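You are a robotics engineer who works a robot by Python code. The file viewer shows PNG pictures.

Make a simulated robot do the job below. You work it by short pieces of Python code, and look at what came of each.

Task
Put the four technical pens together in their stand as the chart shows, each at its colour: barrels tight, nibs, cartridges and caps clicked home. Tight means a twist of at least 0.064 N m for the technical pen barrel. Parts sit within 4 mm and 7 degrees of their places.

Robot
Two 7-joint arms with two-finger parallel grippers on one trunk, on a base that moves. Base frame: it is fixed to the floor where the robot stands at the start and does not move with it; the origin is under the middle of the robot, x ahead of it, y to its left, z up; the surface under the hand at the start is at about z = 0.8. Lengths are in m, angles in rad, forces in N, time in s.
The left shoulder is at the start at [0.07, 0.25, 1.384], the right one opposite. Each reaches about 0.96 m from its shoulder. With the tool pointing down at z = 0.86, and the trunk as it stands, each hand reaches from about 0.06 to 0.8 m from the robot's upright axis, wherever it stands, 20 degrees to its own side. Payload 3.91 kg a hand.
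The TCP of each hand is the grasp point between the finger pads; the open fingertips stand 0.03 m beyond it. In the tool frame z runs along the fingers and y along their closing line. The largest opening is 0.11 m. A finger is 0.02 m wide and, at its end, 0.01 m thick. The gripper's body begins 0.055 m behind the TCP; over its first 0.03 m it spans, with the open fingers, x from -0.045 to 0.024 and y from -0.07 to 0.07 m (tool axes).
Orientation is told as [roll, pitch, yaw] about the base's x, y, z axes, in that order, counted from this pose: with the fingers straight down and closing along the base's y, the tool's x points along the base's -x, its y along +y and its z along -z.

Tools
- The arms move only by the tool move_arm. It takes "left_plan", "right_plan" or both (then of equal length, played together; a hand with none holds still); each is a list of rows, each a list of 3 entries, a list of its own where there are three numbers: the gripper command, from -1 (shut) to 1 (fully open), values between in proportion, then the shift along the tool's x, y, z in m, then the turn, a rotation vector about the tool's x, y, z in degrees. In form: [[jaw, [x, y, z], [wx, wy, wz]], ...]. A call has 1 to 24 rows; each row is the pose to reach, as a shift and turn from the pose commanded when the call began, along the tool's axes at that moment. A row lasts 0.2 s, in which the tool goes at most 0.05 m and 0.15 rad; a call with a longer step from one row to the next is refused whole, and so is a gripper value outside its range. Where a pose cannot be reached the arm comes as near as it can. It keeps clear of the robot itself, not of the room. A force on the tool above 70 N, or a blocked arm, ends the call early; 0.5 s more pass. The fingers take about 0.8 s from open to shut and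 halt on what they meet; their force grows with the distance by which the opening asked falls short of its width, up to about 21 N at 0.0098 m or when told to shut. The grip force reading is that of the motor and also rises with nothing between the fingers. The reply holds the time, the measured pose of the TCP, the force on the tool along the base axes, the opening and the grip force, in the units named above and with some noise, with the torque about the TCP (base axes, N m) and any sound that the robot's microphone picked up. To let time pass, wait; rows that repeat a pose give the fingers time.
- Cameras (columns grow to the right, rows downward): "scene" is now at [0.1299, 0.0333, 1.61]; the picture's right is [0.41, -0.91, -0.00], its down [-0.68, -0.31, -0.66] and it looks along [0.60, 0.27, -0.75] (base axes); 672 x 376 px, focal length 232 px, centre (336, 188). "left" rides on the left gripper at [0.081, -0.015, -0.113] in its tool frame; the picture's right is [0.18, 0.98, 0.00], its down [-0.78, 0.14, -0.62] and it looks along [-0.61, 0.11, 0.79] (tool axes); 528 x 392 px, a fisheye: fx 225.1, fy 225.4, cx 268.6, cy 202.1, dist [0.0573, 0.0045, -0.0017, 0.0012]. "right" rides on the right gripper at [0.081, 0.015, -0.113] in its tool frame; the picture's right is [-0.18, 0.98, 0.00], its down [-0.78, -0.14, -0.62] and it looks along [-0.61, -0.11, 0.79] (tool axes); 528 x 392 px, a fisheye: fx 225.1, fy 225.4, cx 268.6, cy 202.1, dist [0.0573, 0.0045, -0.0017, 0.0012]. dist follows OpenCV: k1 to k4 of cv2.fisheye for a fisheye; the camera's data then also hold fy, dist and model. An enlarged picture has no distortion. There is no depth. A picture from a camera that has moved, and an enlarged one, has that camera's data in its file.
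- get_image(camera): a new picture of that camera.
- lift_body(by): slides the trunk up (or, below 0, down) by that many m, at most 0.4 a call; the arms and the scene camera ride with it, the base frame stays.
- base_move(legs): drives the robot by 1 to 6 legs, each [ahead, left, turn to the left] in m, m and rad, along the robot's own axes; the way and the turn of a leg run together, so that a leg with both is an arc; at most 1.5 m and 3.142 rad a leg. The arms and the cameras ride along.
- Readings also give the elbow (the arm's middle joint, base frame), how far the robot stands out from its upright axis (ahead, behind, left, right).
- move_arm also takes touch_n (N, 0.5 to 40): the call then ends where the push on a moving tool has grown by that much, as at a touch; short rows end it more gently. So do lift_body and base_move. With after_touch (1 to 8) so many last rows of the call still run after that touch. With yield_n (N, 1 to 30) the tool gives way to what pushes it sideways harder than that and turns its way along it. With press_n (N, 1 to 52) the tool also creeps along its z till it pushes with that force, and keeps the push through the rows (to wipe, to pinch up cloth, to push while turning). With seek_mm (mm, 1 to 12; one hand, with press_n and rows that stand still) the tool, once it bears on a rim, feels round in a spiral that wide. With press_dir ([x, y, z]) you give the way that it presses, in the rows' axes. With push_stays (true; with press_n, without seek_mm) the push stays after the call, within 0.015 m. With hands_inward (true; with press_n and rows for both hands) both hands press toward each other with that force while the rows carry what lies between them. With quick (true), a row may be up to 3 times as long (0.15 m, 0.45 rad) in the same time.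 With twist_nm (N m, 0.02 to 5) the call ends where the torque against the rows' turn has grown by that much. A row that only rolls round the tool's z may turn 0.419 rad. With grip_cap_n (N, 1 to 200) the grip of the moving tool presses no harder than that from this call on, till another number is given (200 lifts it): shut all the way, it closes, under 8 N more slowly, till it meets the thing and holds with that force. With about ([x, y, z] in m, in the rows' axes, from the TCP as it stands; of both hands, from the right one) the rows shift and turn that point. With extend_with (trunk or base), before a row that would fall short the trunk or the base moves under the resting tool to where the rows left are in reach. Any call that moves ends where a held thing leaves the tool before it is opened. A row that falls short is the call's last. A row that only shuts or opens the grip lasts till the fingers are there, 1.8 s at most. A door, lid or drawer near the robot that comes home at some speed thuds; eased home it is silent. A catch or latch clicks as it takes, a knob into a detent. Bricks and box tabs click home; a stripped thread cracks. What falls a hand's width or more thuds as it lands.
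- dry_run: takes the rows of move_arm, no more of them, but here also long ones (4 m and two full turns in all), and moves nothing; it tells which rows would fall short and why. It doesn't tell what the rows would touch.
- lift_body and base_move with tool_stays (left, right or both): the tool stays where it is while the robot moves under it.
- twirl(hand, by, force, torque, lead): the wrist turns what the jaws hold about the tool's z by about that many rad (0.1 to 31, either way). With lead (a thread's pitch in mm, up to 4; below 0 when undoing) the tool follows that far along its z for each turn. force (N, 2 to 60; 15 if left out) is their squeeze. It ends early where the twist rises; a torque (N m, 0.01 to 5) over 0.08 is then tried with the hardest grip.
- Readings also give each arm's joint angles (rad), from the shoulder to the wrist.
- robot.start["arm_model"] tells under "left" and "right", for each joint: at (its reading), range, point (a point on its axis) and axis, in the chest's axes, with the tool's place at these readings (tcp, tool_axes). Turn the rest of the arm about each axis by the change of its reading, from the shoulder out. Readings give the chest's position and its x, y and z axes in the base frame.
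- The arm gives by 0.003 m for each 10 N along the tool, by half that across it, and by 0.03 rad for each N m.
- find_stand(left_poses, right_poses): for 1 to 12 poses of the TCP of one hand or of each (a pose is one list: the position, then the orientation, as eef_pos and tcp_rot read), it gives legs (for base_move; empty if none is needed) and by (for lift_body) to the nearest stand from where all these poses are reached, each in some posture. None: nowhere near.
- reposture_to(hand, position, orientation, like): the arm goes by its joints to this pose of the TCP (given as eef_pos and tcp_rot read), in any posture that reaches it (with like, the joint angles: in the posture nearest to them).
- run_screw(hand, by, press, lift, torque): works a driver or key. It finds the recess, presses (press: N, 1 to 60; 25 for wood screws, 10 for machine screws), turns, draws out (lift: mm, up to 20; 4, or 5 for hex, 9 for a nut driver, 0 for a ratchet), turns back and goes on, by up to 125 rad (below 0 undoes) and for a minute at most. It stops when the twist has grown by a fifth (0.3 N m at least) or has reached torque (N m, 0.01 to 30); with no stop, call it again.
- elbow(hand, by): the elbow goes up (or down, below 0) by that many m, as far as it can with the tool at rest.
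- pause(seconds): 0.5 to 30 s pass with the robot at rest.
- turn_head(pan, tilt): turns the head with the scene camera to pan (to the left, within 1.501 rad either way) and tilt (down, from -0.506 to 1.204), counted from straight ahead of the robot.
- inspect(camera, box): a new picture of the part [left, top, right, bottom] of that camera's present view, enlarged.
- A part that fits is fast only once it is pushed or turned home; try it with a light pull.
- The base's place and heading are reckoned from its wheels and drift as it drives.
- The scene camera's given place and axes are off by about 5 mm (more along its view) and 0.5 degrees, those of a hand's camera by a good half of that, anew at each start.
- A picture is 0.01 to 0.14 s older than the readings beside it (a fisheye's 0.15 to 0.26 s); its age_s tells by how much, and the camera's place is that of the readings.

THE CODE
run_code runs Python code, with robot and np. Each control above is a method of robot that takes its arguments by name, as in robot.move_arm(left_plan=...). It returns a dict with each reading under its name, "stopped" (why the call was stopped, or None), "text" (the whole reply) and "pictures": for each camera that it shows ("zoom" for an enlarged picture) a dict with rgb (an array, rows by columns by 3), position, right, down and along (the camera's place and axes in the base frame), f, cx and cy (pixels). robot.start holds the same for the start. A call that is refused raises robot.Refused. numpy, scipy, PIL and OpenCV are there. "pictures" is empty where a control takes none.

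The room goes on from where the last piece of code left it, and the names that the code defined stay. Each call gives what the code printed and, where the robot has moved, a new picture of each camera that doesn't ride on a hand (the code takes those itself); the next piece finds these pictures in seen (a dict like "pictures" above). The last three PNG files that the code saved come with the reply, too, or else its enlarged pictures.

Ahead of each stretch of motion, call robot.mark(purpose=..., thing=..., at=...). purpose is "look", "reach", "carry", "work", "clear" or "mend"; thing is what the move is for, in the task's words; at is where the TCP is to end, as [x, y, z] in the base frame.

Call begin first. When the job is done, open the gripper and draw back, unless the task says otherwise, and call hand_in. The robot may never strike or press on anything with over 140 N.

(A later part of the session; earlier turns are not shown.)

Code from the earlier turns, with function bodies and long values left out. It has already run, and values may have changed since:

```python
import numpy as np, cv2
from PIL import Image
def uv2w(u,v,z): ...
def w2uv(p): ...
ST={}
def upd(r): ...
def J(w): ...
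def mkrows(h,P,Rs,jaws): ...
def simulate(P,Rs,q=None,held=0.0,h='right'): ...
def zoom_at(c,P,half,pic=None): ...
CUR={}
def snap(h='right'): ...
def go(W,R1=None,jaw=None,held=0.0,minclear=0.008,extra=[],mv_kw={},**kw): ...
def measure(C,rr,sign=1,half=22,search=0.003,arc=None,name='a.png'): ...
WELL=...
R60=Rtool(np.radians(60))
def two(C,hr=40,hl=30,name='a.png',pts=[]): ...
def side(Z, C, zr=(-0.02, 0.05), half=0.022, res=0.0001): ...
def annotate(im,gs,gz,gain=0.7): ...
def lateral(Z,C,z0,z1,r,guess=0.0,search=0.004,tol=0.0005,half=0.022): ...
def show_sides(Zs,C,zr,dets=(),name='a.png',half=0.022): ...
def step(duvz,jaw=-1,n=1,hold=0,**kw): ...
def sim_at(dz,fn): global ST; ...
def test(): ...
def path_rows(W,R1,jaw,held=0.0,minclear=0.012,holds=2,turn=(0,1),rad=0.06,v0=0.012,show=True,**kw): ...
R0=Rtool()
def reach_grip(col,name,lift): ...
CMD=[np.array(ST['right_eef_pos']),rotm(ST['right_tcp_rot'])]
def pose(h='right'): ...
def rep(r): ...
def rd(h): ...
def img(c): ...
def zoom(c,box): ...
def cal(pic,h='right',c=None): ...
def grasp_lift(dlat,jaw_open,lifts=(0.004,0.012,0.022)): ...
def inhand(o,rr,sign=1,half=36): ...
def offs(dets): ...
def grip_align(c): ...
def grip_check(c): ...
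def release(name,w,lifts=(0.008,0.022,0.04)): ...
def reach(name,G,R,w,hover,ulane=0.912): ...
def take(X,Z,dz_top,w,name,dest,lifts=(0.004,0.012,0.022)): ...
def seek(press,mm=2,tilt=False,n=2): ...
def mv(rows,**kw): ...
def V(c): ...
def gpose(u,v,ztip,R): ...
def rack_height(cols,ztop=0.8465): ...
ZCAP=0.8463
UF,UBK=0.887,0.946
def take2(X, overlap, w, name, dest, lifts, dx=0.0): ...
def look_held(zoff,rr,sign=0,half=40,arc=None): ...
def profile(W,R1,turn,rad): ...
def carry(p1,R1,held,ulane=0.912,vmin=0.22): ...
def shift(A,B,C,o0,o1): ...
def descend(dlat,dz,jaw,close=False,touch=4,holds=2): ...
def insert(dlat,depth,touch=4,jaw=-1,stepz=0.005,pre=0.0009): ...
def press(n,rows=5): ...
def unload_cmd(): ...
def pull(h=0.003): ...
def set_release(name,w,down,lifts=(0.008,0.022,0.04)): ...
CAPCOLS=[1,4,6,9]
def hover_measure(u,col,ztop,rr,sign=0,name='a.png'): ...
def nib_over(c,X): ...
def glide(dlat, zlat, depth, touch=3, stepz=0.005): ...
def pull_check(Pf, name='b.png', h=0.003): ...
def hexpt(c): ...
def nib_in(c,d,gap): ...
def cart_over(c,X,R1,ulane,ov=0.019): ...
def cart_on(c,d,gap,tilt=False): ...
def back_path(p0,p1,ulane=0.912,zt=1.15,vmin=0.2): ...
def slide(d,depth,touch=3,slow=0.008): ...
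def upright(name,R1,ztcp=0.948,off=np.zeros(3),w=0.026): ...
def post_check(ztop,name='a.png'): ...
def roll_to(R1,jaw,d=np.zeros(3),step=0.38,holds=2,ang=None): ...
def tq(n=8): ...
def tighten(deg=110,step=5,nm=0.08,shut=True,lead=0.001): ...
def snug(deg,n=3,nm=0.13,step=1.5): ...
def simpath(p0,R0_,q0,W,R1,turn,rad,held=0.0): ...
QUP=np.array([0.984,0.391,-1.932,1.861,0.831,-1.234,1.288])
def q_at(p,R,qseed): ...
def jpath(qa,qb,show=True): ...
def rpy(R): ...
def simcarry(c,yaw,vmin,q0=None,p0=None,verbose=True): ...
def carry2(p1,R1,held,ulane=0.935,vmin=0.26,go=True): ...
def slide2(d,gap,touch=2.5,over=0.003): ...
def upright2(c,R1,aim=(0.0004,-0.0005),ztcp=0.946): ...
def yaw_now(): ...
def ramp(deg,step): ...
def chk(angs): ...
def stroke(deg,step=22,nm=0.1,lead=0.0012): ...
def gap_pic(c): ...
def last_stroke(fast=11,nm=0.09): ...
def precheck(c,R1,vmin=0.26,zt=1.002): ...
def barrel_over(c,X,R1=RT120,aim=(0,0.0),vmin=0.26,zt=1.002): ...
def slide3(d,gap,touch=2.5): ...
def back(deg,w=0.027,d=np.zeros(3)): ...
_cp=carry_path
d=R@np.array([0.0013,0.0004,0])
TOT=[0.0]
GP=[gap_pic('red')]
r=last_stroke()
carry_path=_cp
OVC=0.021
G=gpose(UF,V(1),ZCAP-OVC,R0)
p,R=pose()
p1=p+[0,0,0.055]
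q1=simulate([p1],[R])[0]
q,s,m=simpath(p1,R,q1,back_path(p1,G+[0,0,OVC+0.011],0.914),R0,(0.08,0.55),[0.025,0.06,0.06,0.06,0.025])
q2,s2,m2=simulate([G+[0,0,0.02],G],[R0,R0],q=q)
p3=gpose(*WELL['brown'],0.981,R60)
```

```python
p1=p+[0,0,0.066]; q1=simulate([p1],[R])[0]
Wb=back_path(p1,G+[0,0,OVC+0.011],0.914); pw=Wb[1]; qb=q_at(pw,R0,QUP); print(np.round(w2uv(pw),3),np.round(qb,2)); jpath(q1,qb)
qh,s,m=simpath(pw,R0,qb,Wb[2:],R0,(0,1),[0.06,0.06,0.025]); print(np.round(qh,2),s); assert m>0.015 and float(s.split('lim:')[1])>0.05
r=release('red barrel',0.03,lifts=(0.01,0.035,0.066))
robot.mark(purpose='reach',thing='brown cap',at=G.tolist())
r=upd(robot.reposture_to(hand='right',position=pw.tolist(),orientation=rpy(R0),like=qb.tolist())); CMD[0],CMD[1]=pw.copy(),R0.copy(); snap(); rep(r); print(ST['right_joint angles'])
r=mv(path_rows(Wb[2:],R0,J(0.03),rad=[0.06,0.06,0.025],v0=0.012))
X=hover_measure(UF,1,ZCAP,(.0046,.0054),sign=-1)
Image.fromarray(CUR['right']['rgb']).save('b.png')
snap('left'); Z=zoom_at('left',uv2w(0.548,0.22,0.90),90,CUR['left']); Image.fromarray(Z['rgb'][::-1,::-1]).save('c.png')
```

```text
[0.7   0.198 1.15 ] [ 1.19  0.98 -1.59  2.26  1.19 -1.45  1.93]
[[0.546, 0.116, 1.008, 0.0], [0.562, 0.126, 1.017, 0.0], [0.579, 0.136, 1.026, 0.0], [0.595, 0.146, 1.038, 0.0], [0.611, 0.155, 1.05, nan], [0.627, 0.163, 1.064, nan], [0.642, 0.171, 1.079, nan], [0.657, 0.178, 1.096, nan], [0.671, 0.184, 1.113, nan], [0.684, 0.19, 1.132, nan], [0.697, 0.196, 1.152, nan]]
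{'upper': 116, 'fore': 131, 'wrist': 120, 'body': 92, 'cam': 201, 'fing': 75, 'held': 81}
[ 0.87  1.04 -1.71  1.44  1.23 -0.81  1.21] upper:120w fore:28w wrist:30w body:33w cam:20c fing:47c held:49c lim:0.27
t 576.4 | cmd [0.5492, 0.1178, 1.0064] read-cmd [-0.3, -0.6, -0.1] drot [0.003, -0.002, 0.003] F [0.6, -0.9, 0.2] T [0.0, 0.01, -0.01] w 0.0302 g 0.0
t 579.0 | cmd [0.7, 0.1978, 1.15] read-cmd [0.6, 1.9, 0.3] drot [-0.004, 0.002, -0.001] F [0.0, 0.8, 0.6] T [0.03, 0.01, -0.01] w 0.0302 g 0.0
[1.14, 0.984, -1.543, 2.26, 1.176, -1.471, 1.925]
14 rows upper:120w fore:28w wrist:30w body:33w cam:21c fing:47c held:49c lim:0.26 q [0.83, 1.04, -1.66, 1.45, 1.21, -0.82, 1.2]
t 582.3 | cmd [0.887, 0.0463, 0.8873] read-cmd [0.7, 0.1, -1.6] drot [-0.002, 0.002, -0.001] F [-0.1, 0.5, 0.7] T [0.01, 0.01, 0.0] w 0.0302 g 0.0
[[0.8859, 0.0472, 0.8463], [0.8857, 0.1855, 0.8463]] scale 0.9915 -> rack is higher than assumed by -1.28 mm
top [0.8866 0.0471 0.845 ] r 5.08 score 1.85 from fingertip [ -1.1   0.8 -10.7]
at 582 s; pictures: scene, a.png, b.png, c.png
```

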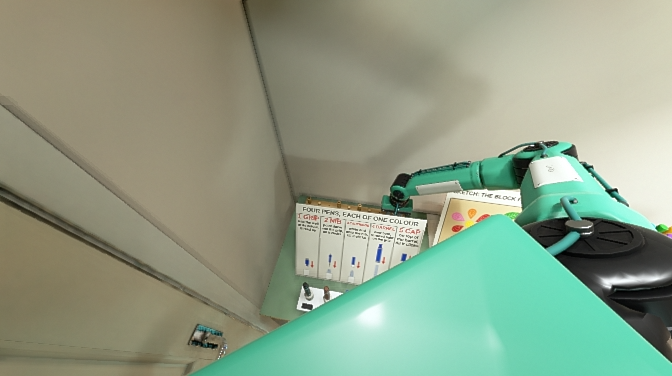

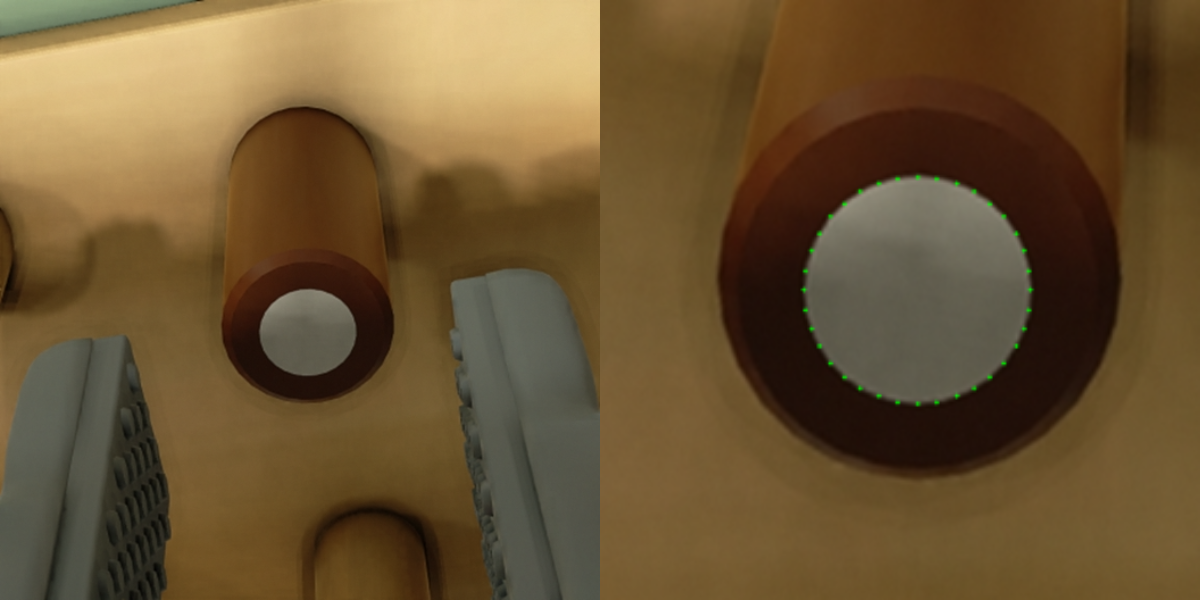

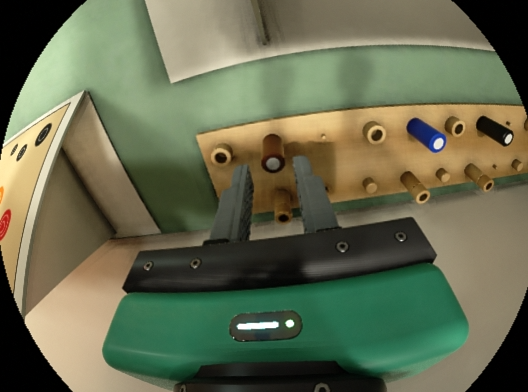

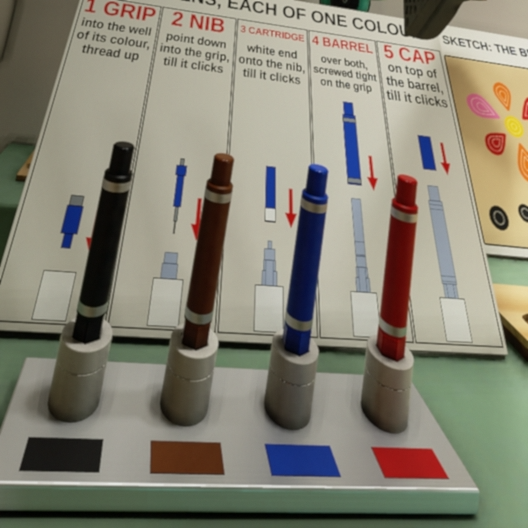

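```python
dest=gpose(*WELL['brown'],0.978-OVC,R60)
r=take2(X,OVC,0.03,'brown cap',dest,(0.004,0.013,0.024,0.032)); CAPCOLS.remove(1)
Xh,Z=look_held(OVC,(.0046,.0054),sign=-1,half=75)
```

```text
t 584.1 | cmd [0.8859, 0.0471, 0.8556] read-cmd [0.2, -0.5, -1.2] drot [-0.002, 0.002, -0.001] F [0.5, -0.3, -0.1] T [0.0, 0.03, -0.01] w 0.0302 g 0.1
t 585.7 | cmd [0.8859, 0.0471, 0.8876] read-cmd [1.2, 0.7, -0.2] drot [-0.002, 0.004, -0.001] F [-0.9, -0.6, 0.5] T [0.02, -0.01, 0.01] w 0.0173 g 21.1
held top from fingertip [-0.32 -0.1  21.  ] r 5.11
at 586 s; pictures: scene, a.png
```

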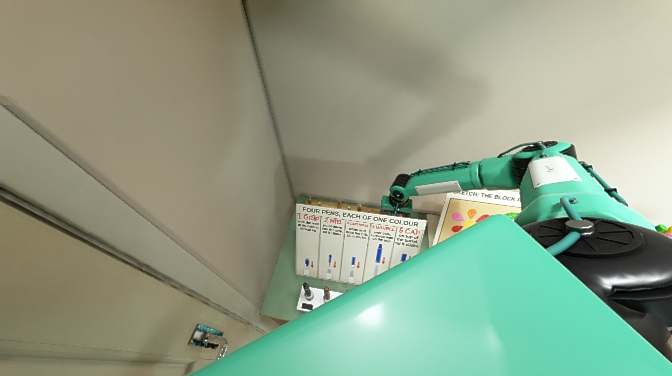

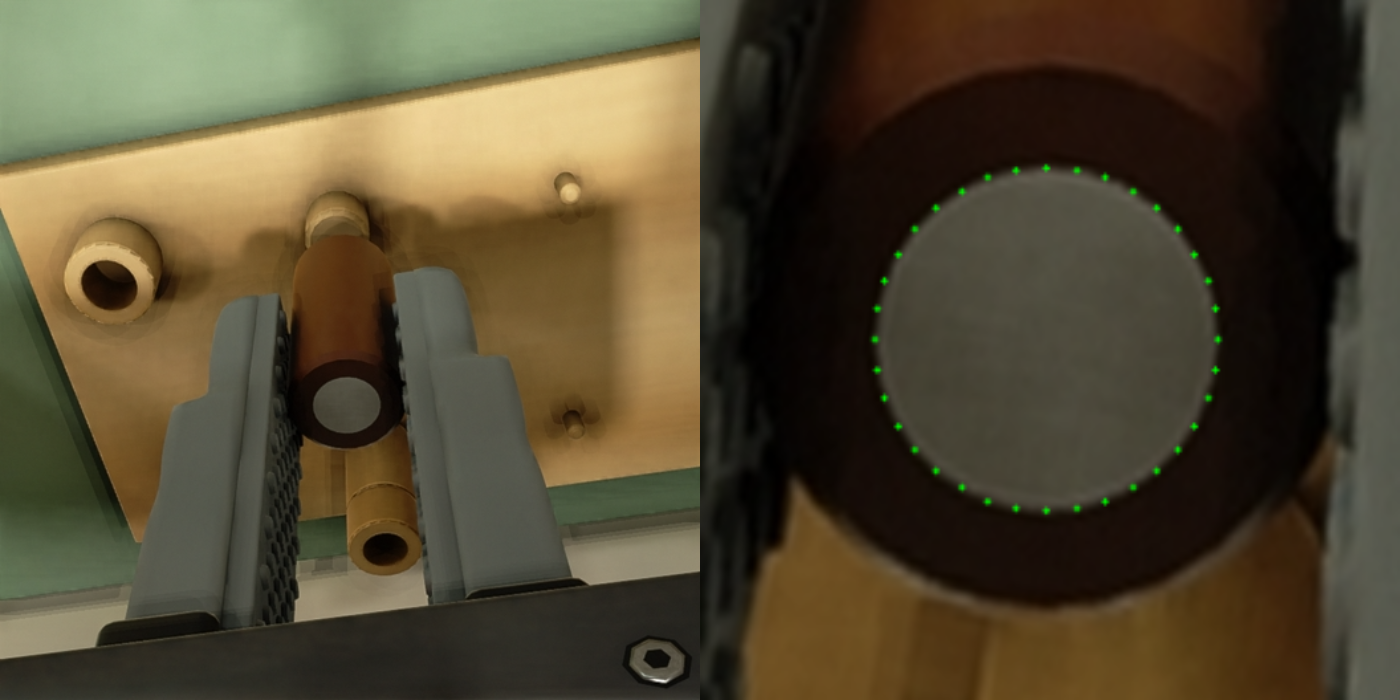

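```python
def cap_over(c,aim=(0.0005,0.0005),zt=0.982,vmin=0.22):
    r=carry(gpose(*(WELL[c]+aim),zt,R60),R60,0.05,ulane=0.914,vmin=vmin)
    C=uv2w(*WELL[c],0.955); A,B=two(C,50,40,'b.png'); show_sides((A,B),C,(-0.035,0.04),half=0.022,name='c.png'); return A,B,C
A,B,C=cap_over('brown')
```

```text
19 rows upper:108w fore:26w wrist:28w body:31w cam:22c fing:52c held:26c lim:0.28 q [0.95, 0.58, -1.83, 2.14, 0.8, -1.4, 1.28]
t 590.9 | cmd [0.5485, 0.25, 1.012] read-cmd [-1.3, 0.8, 0.3] drot [-0.002, 0.001, 0.002] F [0.0, 0.3, 0.9] T [-0.05, 0.0, 0.0] w 0.0173 g 21.4
at 591 s; pictures: scene, b.png, c.png
```

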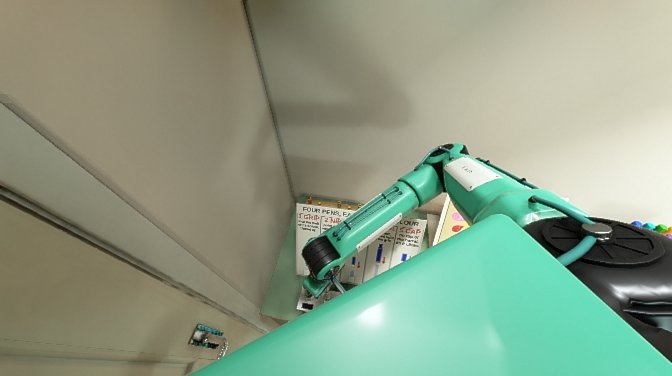

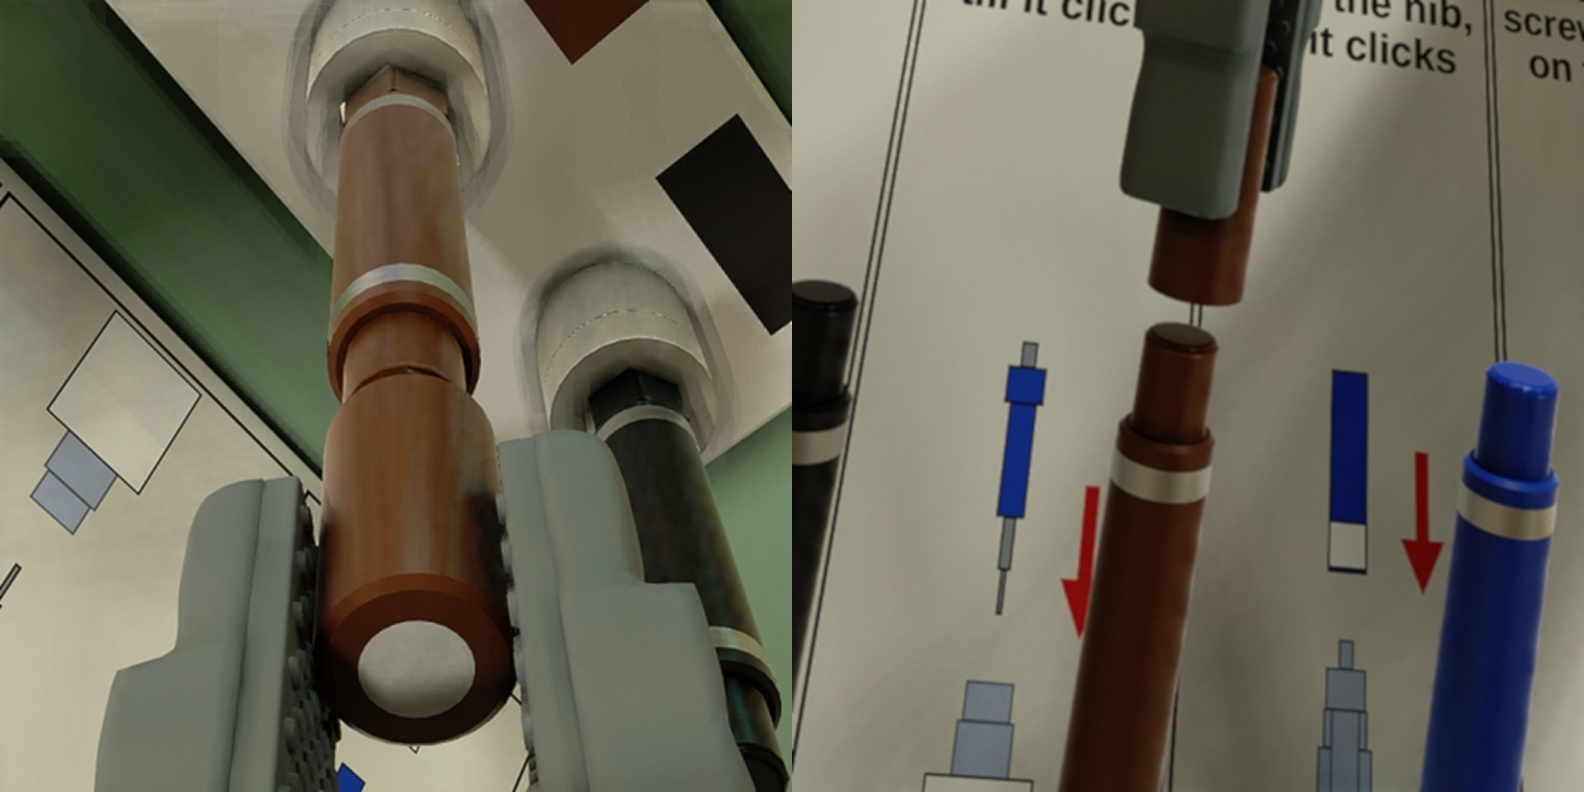

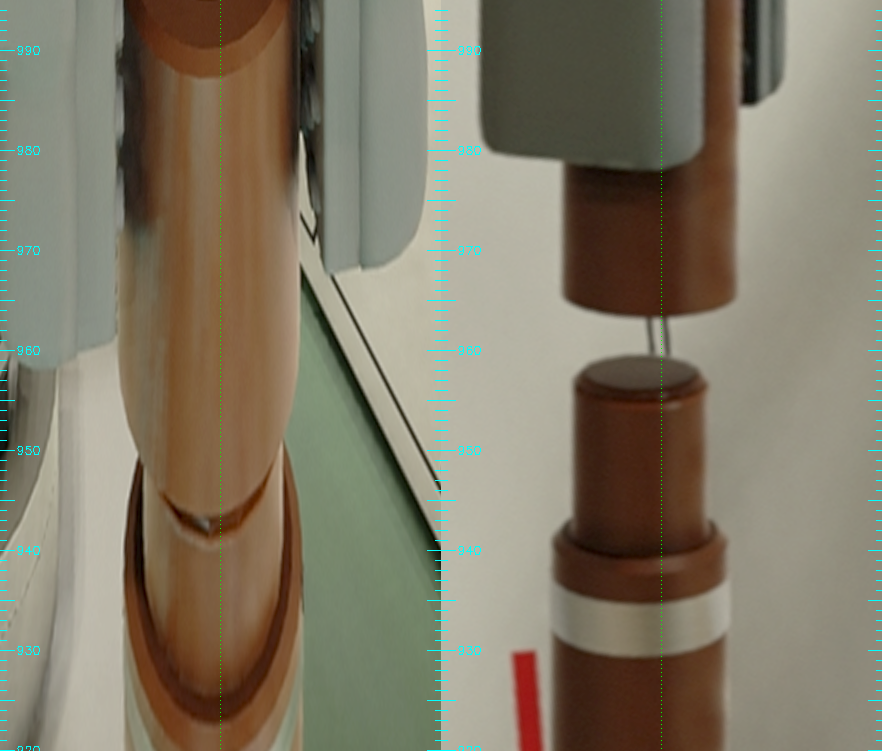

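```python
d=shift(A,B,C,-0.4,1.0)*0.9
r,went=glide(d,0.004,0.008+0.0185,touch=3,stepz=0.0015)
A,B=two(C,50,40,'b.png'); show_sides((A,B),C,(-0.035,0.04),half=0.022,name='c.png')
```

```text
shift [1.16 0.79 0.  ]
t 594.9 | cmd [0.5495, 0.2507, 0.9896] read-cmd [-0.6, -0.5, 0.3] drot [-0.001, 0.0, 0.002] F [0.3, -0.1, -0.4] T [0.03, -0.02, -0.01] w 0.0173 g 21.3
   >> heard: snap
   >> stopped in row 18 (right hand): the force on the tool changed by as much as was asked; the commanded pose now lies on the row's line, as far along as the tool got
went 22.4
at 595 s; pictures: scene, b.png, c.png
```

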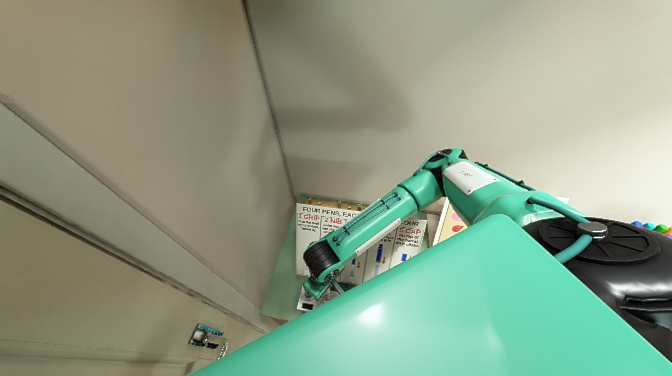

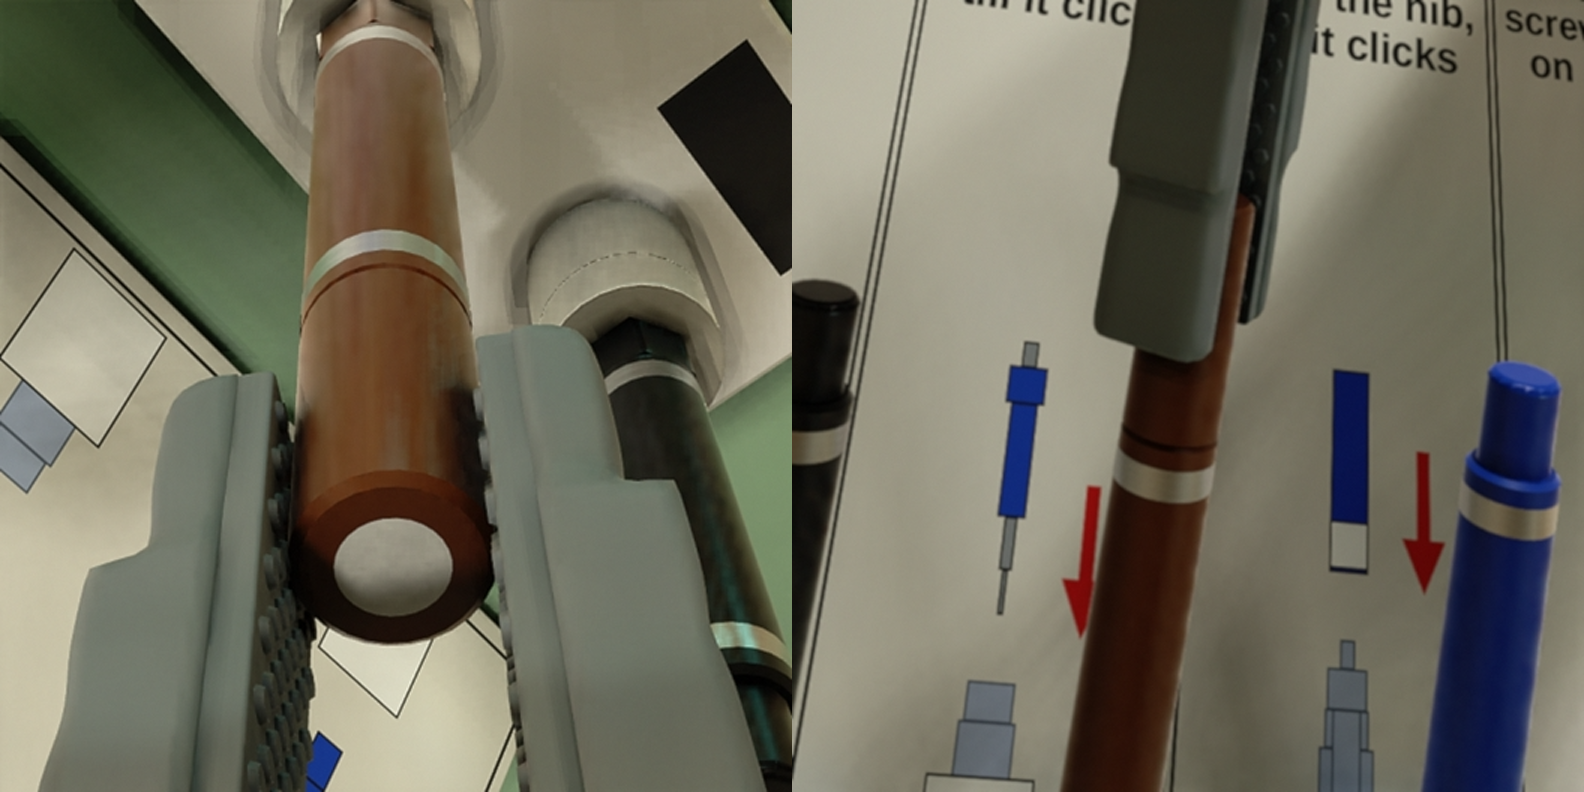

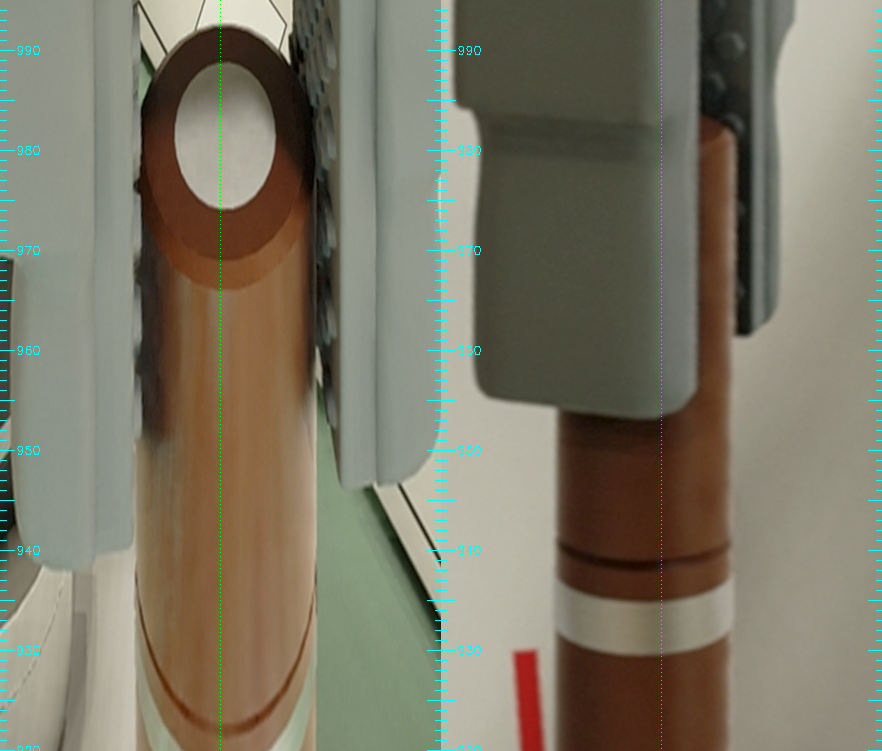

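```python
def ringpt(c): return uv2w(*(WELL[c]-0.009*np.array([0.5,0.866])),0.935)
robot.mark(purpose='work',thing='brown cap',at=(pose()[0]+[0,0,0.003]).tolist())
g0=gap_pic('brown'); ok=pull_check(ringpt('brown')); print(ok)
Image.fromarray(np.hstack([g0,gap_pic('brown')])).save('c.png')
```

```text
t 595.8 | cmd [0.5495, 0.2507, 0.9939] read-cmd [-0.6, -0.0, -0.6] drot [-0.003, -0.001, 0.002] F [0.6, -0.4, -0.5] T [-0.04, -0.01, -0.02] w 0.0173 g 21.3
part beneath slid in the picture by [0. 0.] mm, match 1.0
True
at 596 s; pictures: scene, b.png, c.png
```

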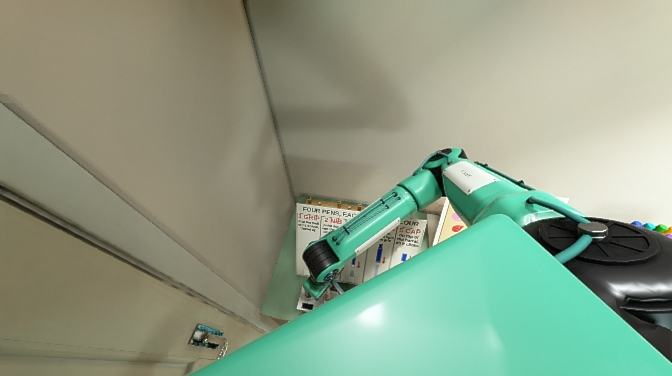

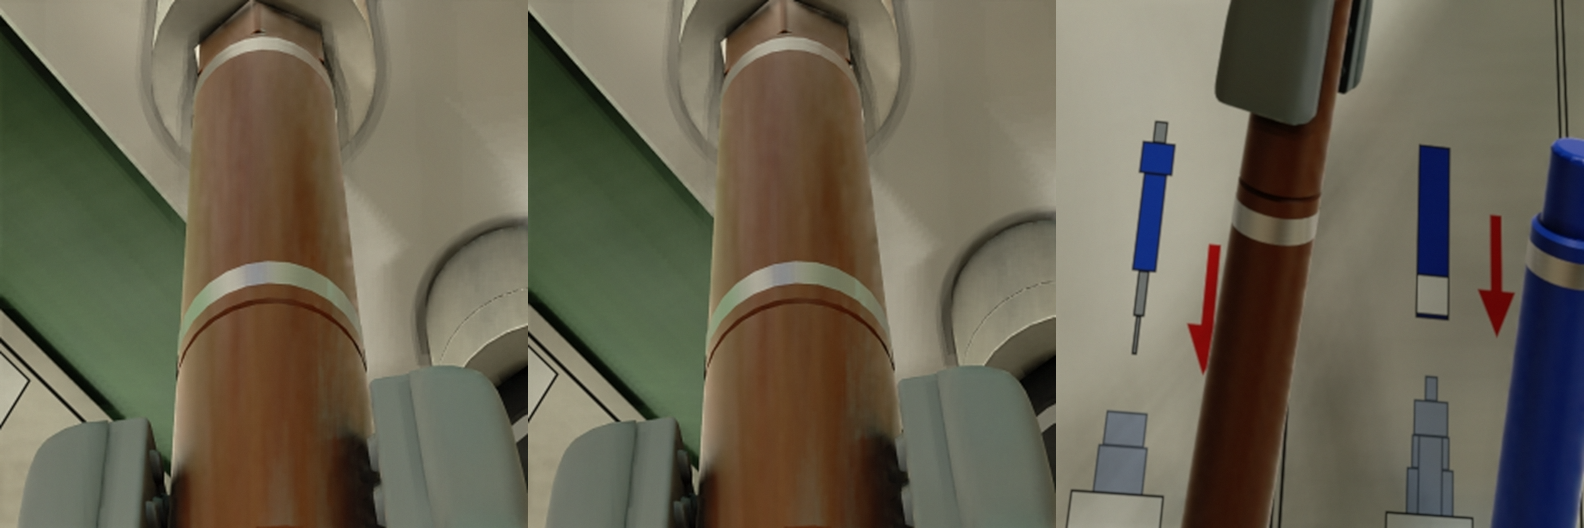

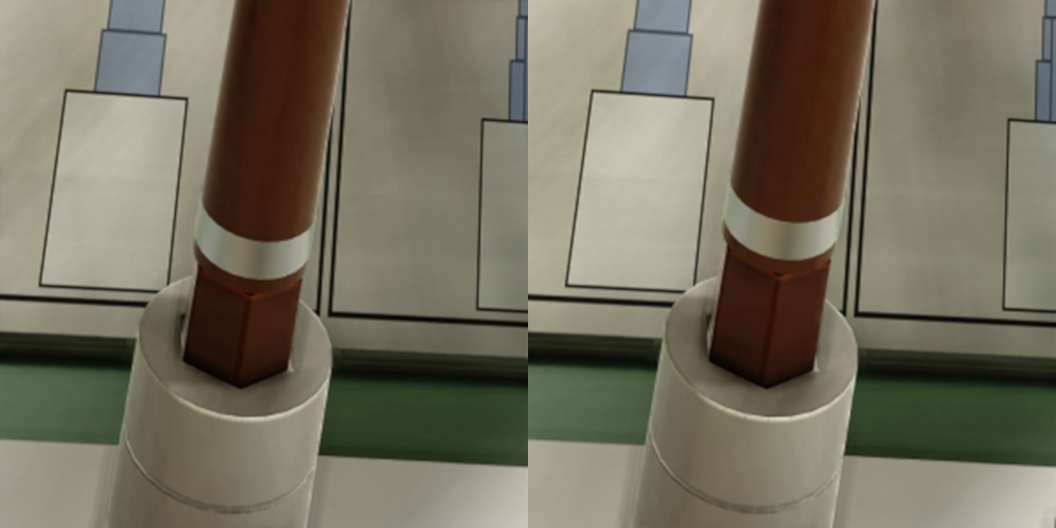

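```python
r=set_release('brown cap',0.03,0.0037,lifts=(0.006,0.018,0.034))
G=gpose(UF,V(4),ZCAP-OVC,R0)
r=reach('blue cap',G,R0,0.03,OVC+0.011,ulane=0.914)
X=hover_measure(UF,4,ZCAP,(.0046,.0054),sign=-1)
Image.fromarray(np.hstack([g0,gap_pic('brown')])).save('c.png')
```

```text
t 597.5 | cmd [0.5495, 0.2507, 1.0242] read-cmd [-0.7, -0.1, -0.9] drot [-0.003, -0.001, 0.002] F [-0.1, 0.1, 0.7] T [-0.03, -0.01, 0.0] w 0.0303 g 0.0
19 rows upper:109w fore:27w wrist:29w body:32w cam:22c fing:45c held:48c lim:0.27 q [0.87, 0.78, -1.58, 1.31, 1.17, -0.98, 1.29]
t 601.8 | cmd [0.887, 0.1843, 0.8873] read-cmd [0.0, 0.7, -2.4] drot [0.003, 0.0, -0.0] F [0.1, -0.7, -0.2] T [0.0, -0.03, 0.01] w 0.0303 g 0.0
[[0.8863, 0.1857, 0.8463], [0.8862, 0.2784, 0.8463]] scale 0.9964 -> rack is higher than assumed by -0.54 mm
top [0.8865 0.1857 0.8458] r 5.07 score 1.72 from fingertip [-0.5  0.6 -9.1]
at 602 s; pictures: scene, a.png, c.png
```

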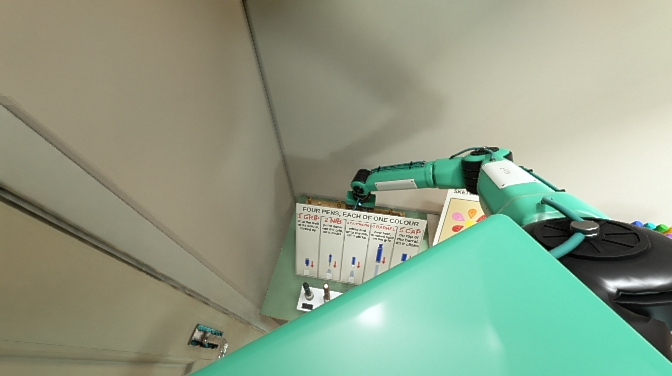

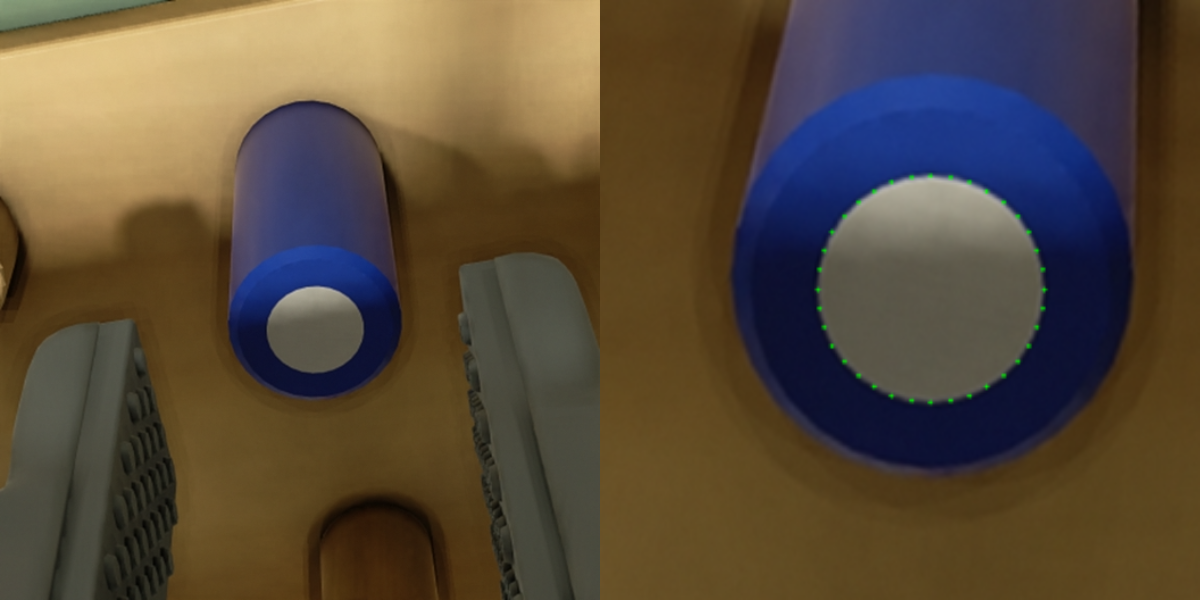

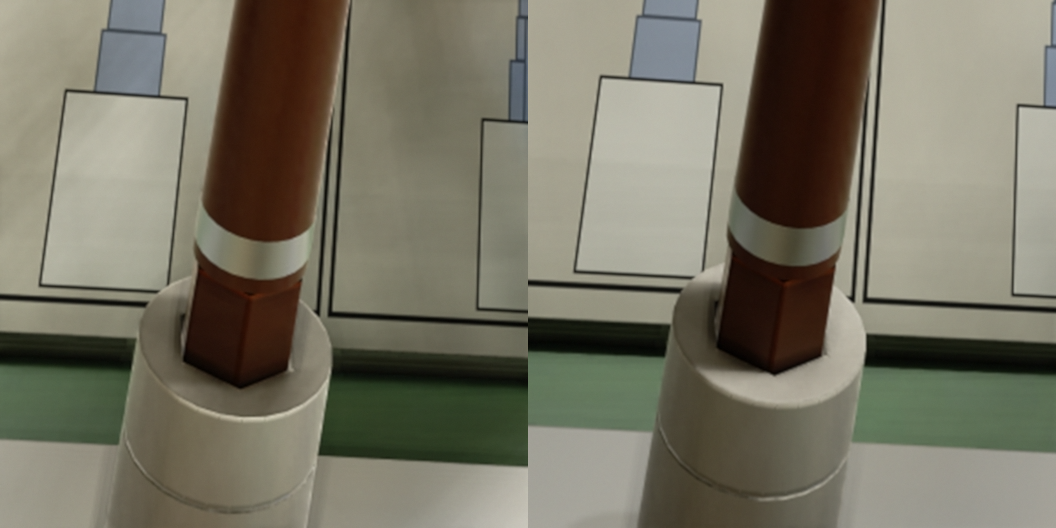

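```python
def cap_take(c,col,X,**kw):
    dest=gpose(*WELL[c],0.979-OVC,R60)
    r=take2(X,OVC,0.03,c+' cap',dest,(0.004,0.013,0.026)); CAPCOLS.remove(col); assert 0.016<r['right_gripper_width']<0.019
    look_held(OVC,(.0046,.0054),sign=-1,half=75)
    return cap_over(c,**kw)
A,B,C=cap_take('blue',4,X,aim=(0.0012,0.0008),zt=0.981)
```

```text
t 603.7 | cmd [0.8865, 0.1849, 0.8572] read-cmd [-1.7, 0.1, -1.0] drot [0.001, -0.002, -0.002] F [-0.9, -0.8, 0.0] T [-0.01, 0.02, -0.03] w 0.0303 g 0.0
t 605.3 | cmd [0.8865, 0.1849, 0.8832] read-cmd [0.1, -0.4, -1.6] drot [0.001, 0.0, -0.002] F [-0.3, 0.0, -0.2] T [0.0, 0.0, 0.01] w 0.0172 g 21.1
held top from fingertip [-2.0e-02 -7.0e-02  2.1e+01] r 5.08
18 rows upper:113w fore:28w wrist:30w body:33w cam:22c fing:51c held:27c lim:0.18 q [0.89, 0.75, -1.86, 2.27, 0.69, -1.38, 1.27]
t 609.4 | cmd [0.5492, 0.1843, 1.011] read-cmd [0.3, 0.8, -1.0] drot [-0.003, -0.003, -0.001] F [-0.2, -0.4, -0.3] T [-0.02, 0.0, 0.03] w 0.0172 g 21.3
at 609 s; pictures: scene, a.png, b.png, c.png
```

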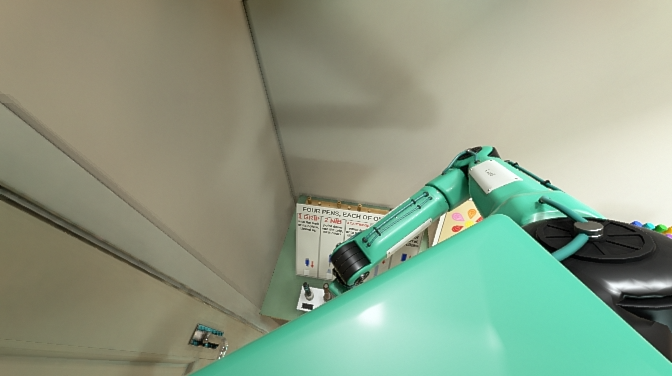

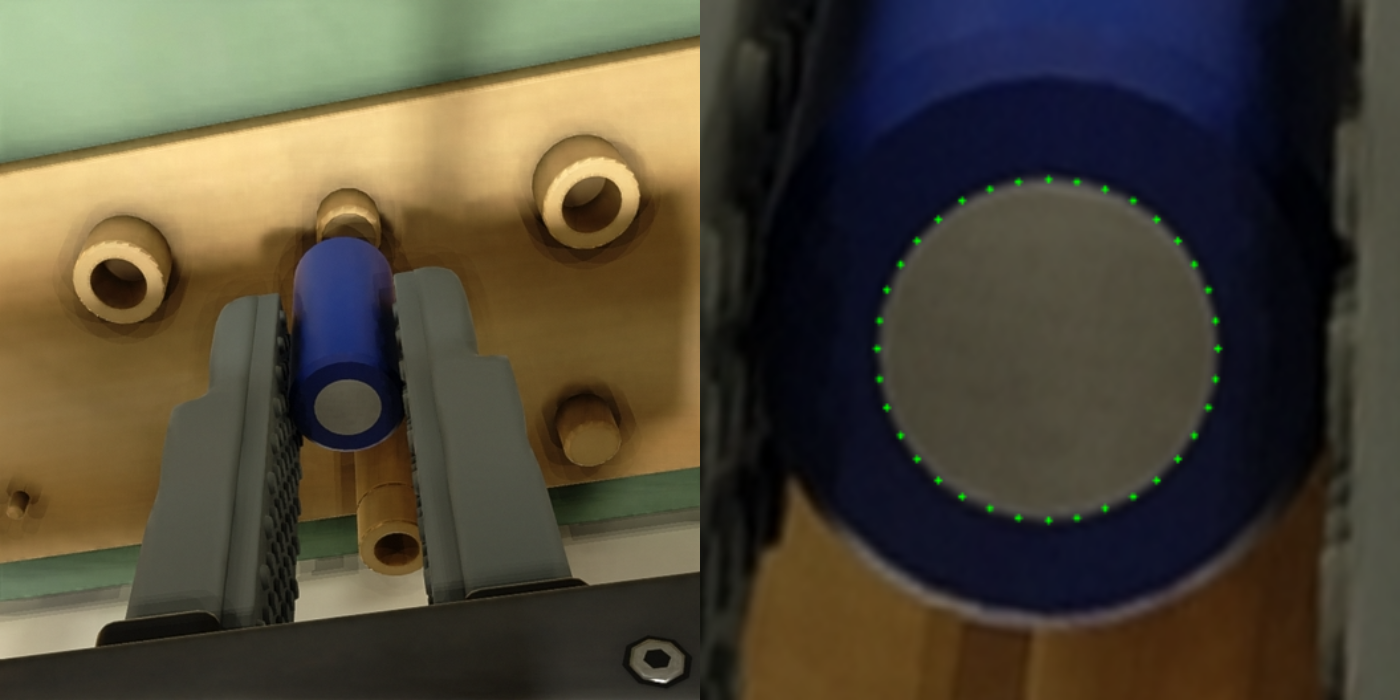

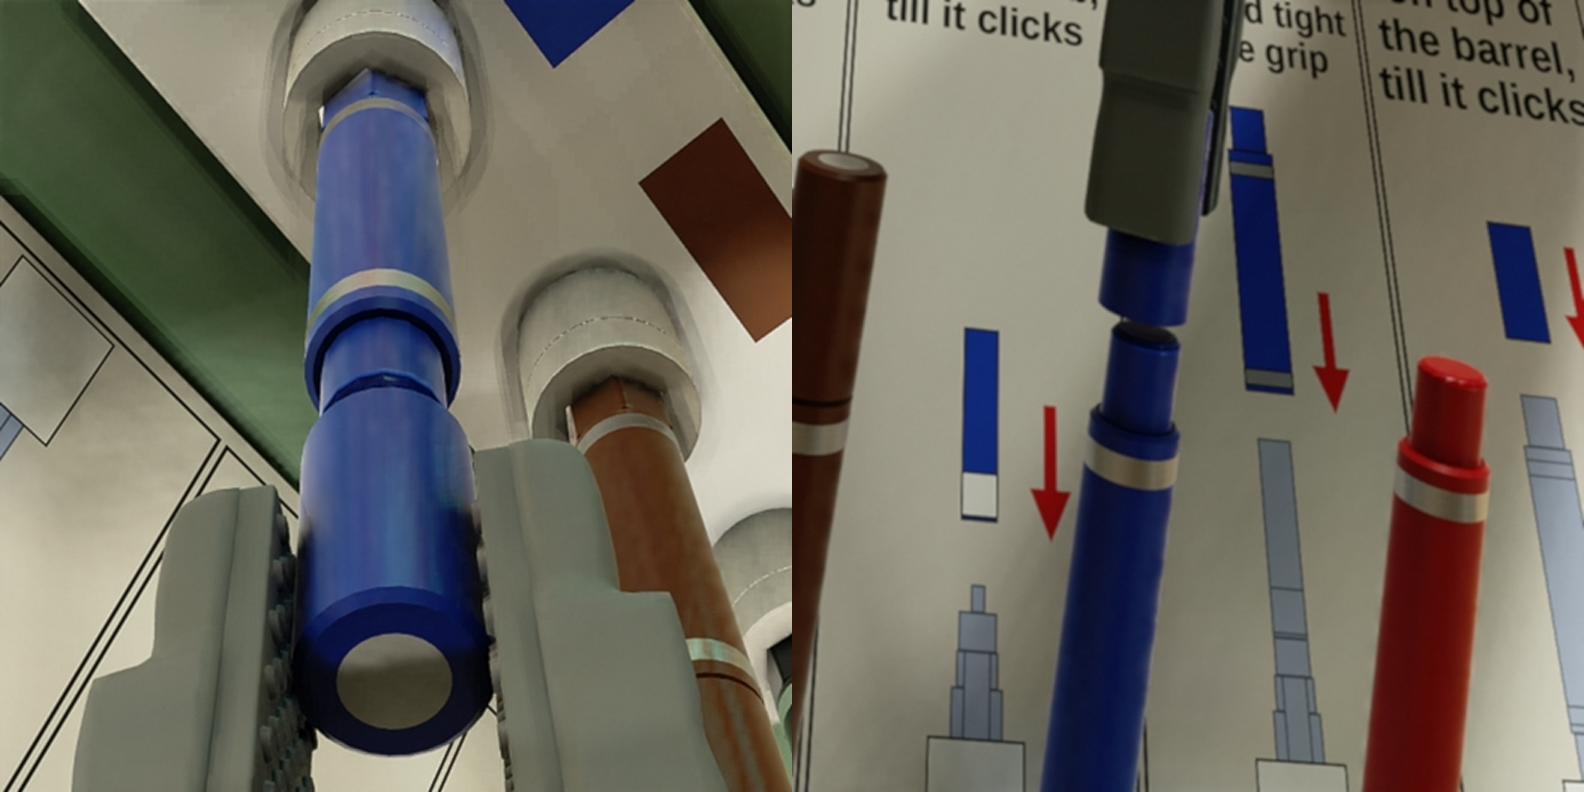

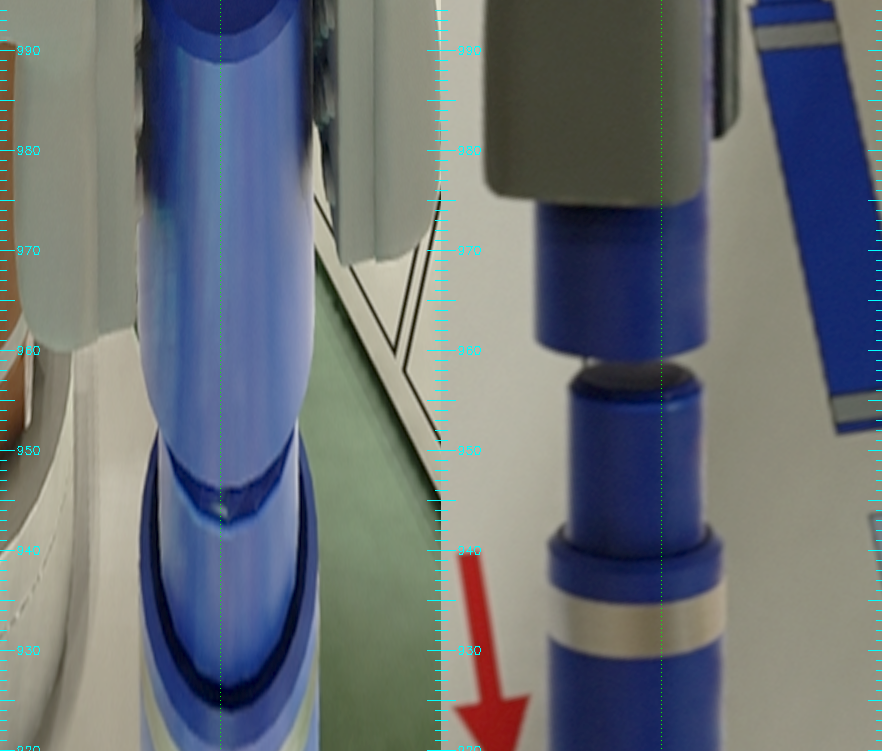

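```python
def cap_on(c,d,gap):
    r=insert(d,gap+0.019,touch=3,stepz=0.0015,pre=max(0.0008,gap-0.003)); snapd='snap' in r['text']
    A,B=two(C,50,40,'a.png'); show_sides((A,B),C,(-0.035,0.04),half=0.022,name='c.png')
    if not snapd: print('no click yet'); return False
    robot.mark(purpose='work',thing=c+' cap',at=(pose()[0]+[0,0,0.003]).tolist())
    return pull_check(ringpt(c))
g0=gap_pic('blue')
print(cap_on('blue',shift(A,B,C,-0.25,-1.45)*0.9,0.004))
```

```text
shift [-0.69 -1.29  0.  ]
t 613.6 | cmd [0.5486, 0.1831, 0.9903] read-cmd [-0.8, -0.2, -1.0] drot [0.001, -0.002, -0.001] F [0.5, 1.2, 0.1] T [0.12, -0.03, -0.03] w 0.0172 g 20.8
   >> heard: snap
   >> stopped in row 18 (right hand): the force on the tool changed by as much as was asked; the commanded pose now lies on the row's line, as far along as the tool got
t 614.5 | cmd [0.5486, 0.1831, 0.9933] read-cmd [0.1, 0.7, 0.3] drot [-0.001, -0.0, -0.002] F [-0.4, 0.3, -0.7] T [0.03, 0.08, -0.02] w 0.0172 g 20.5
part beneath slid in the picture by [0. 0.] mm, match 1.0
True
at 615 s; pictures: scene, a.png, c.png, b.png
```

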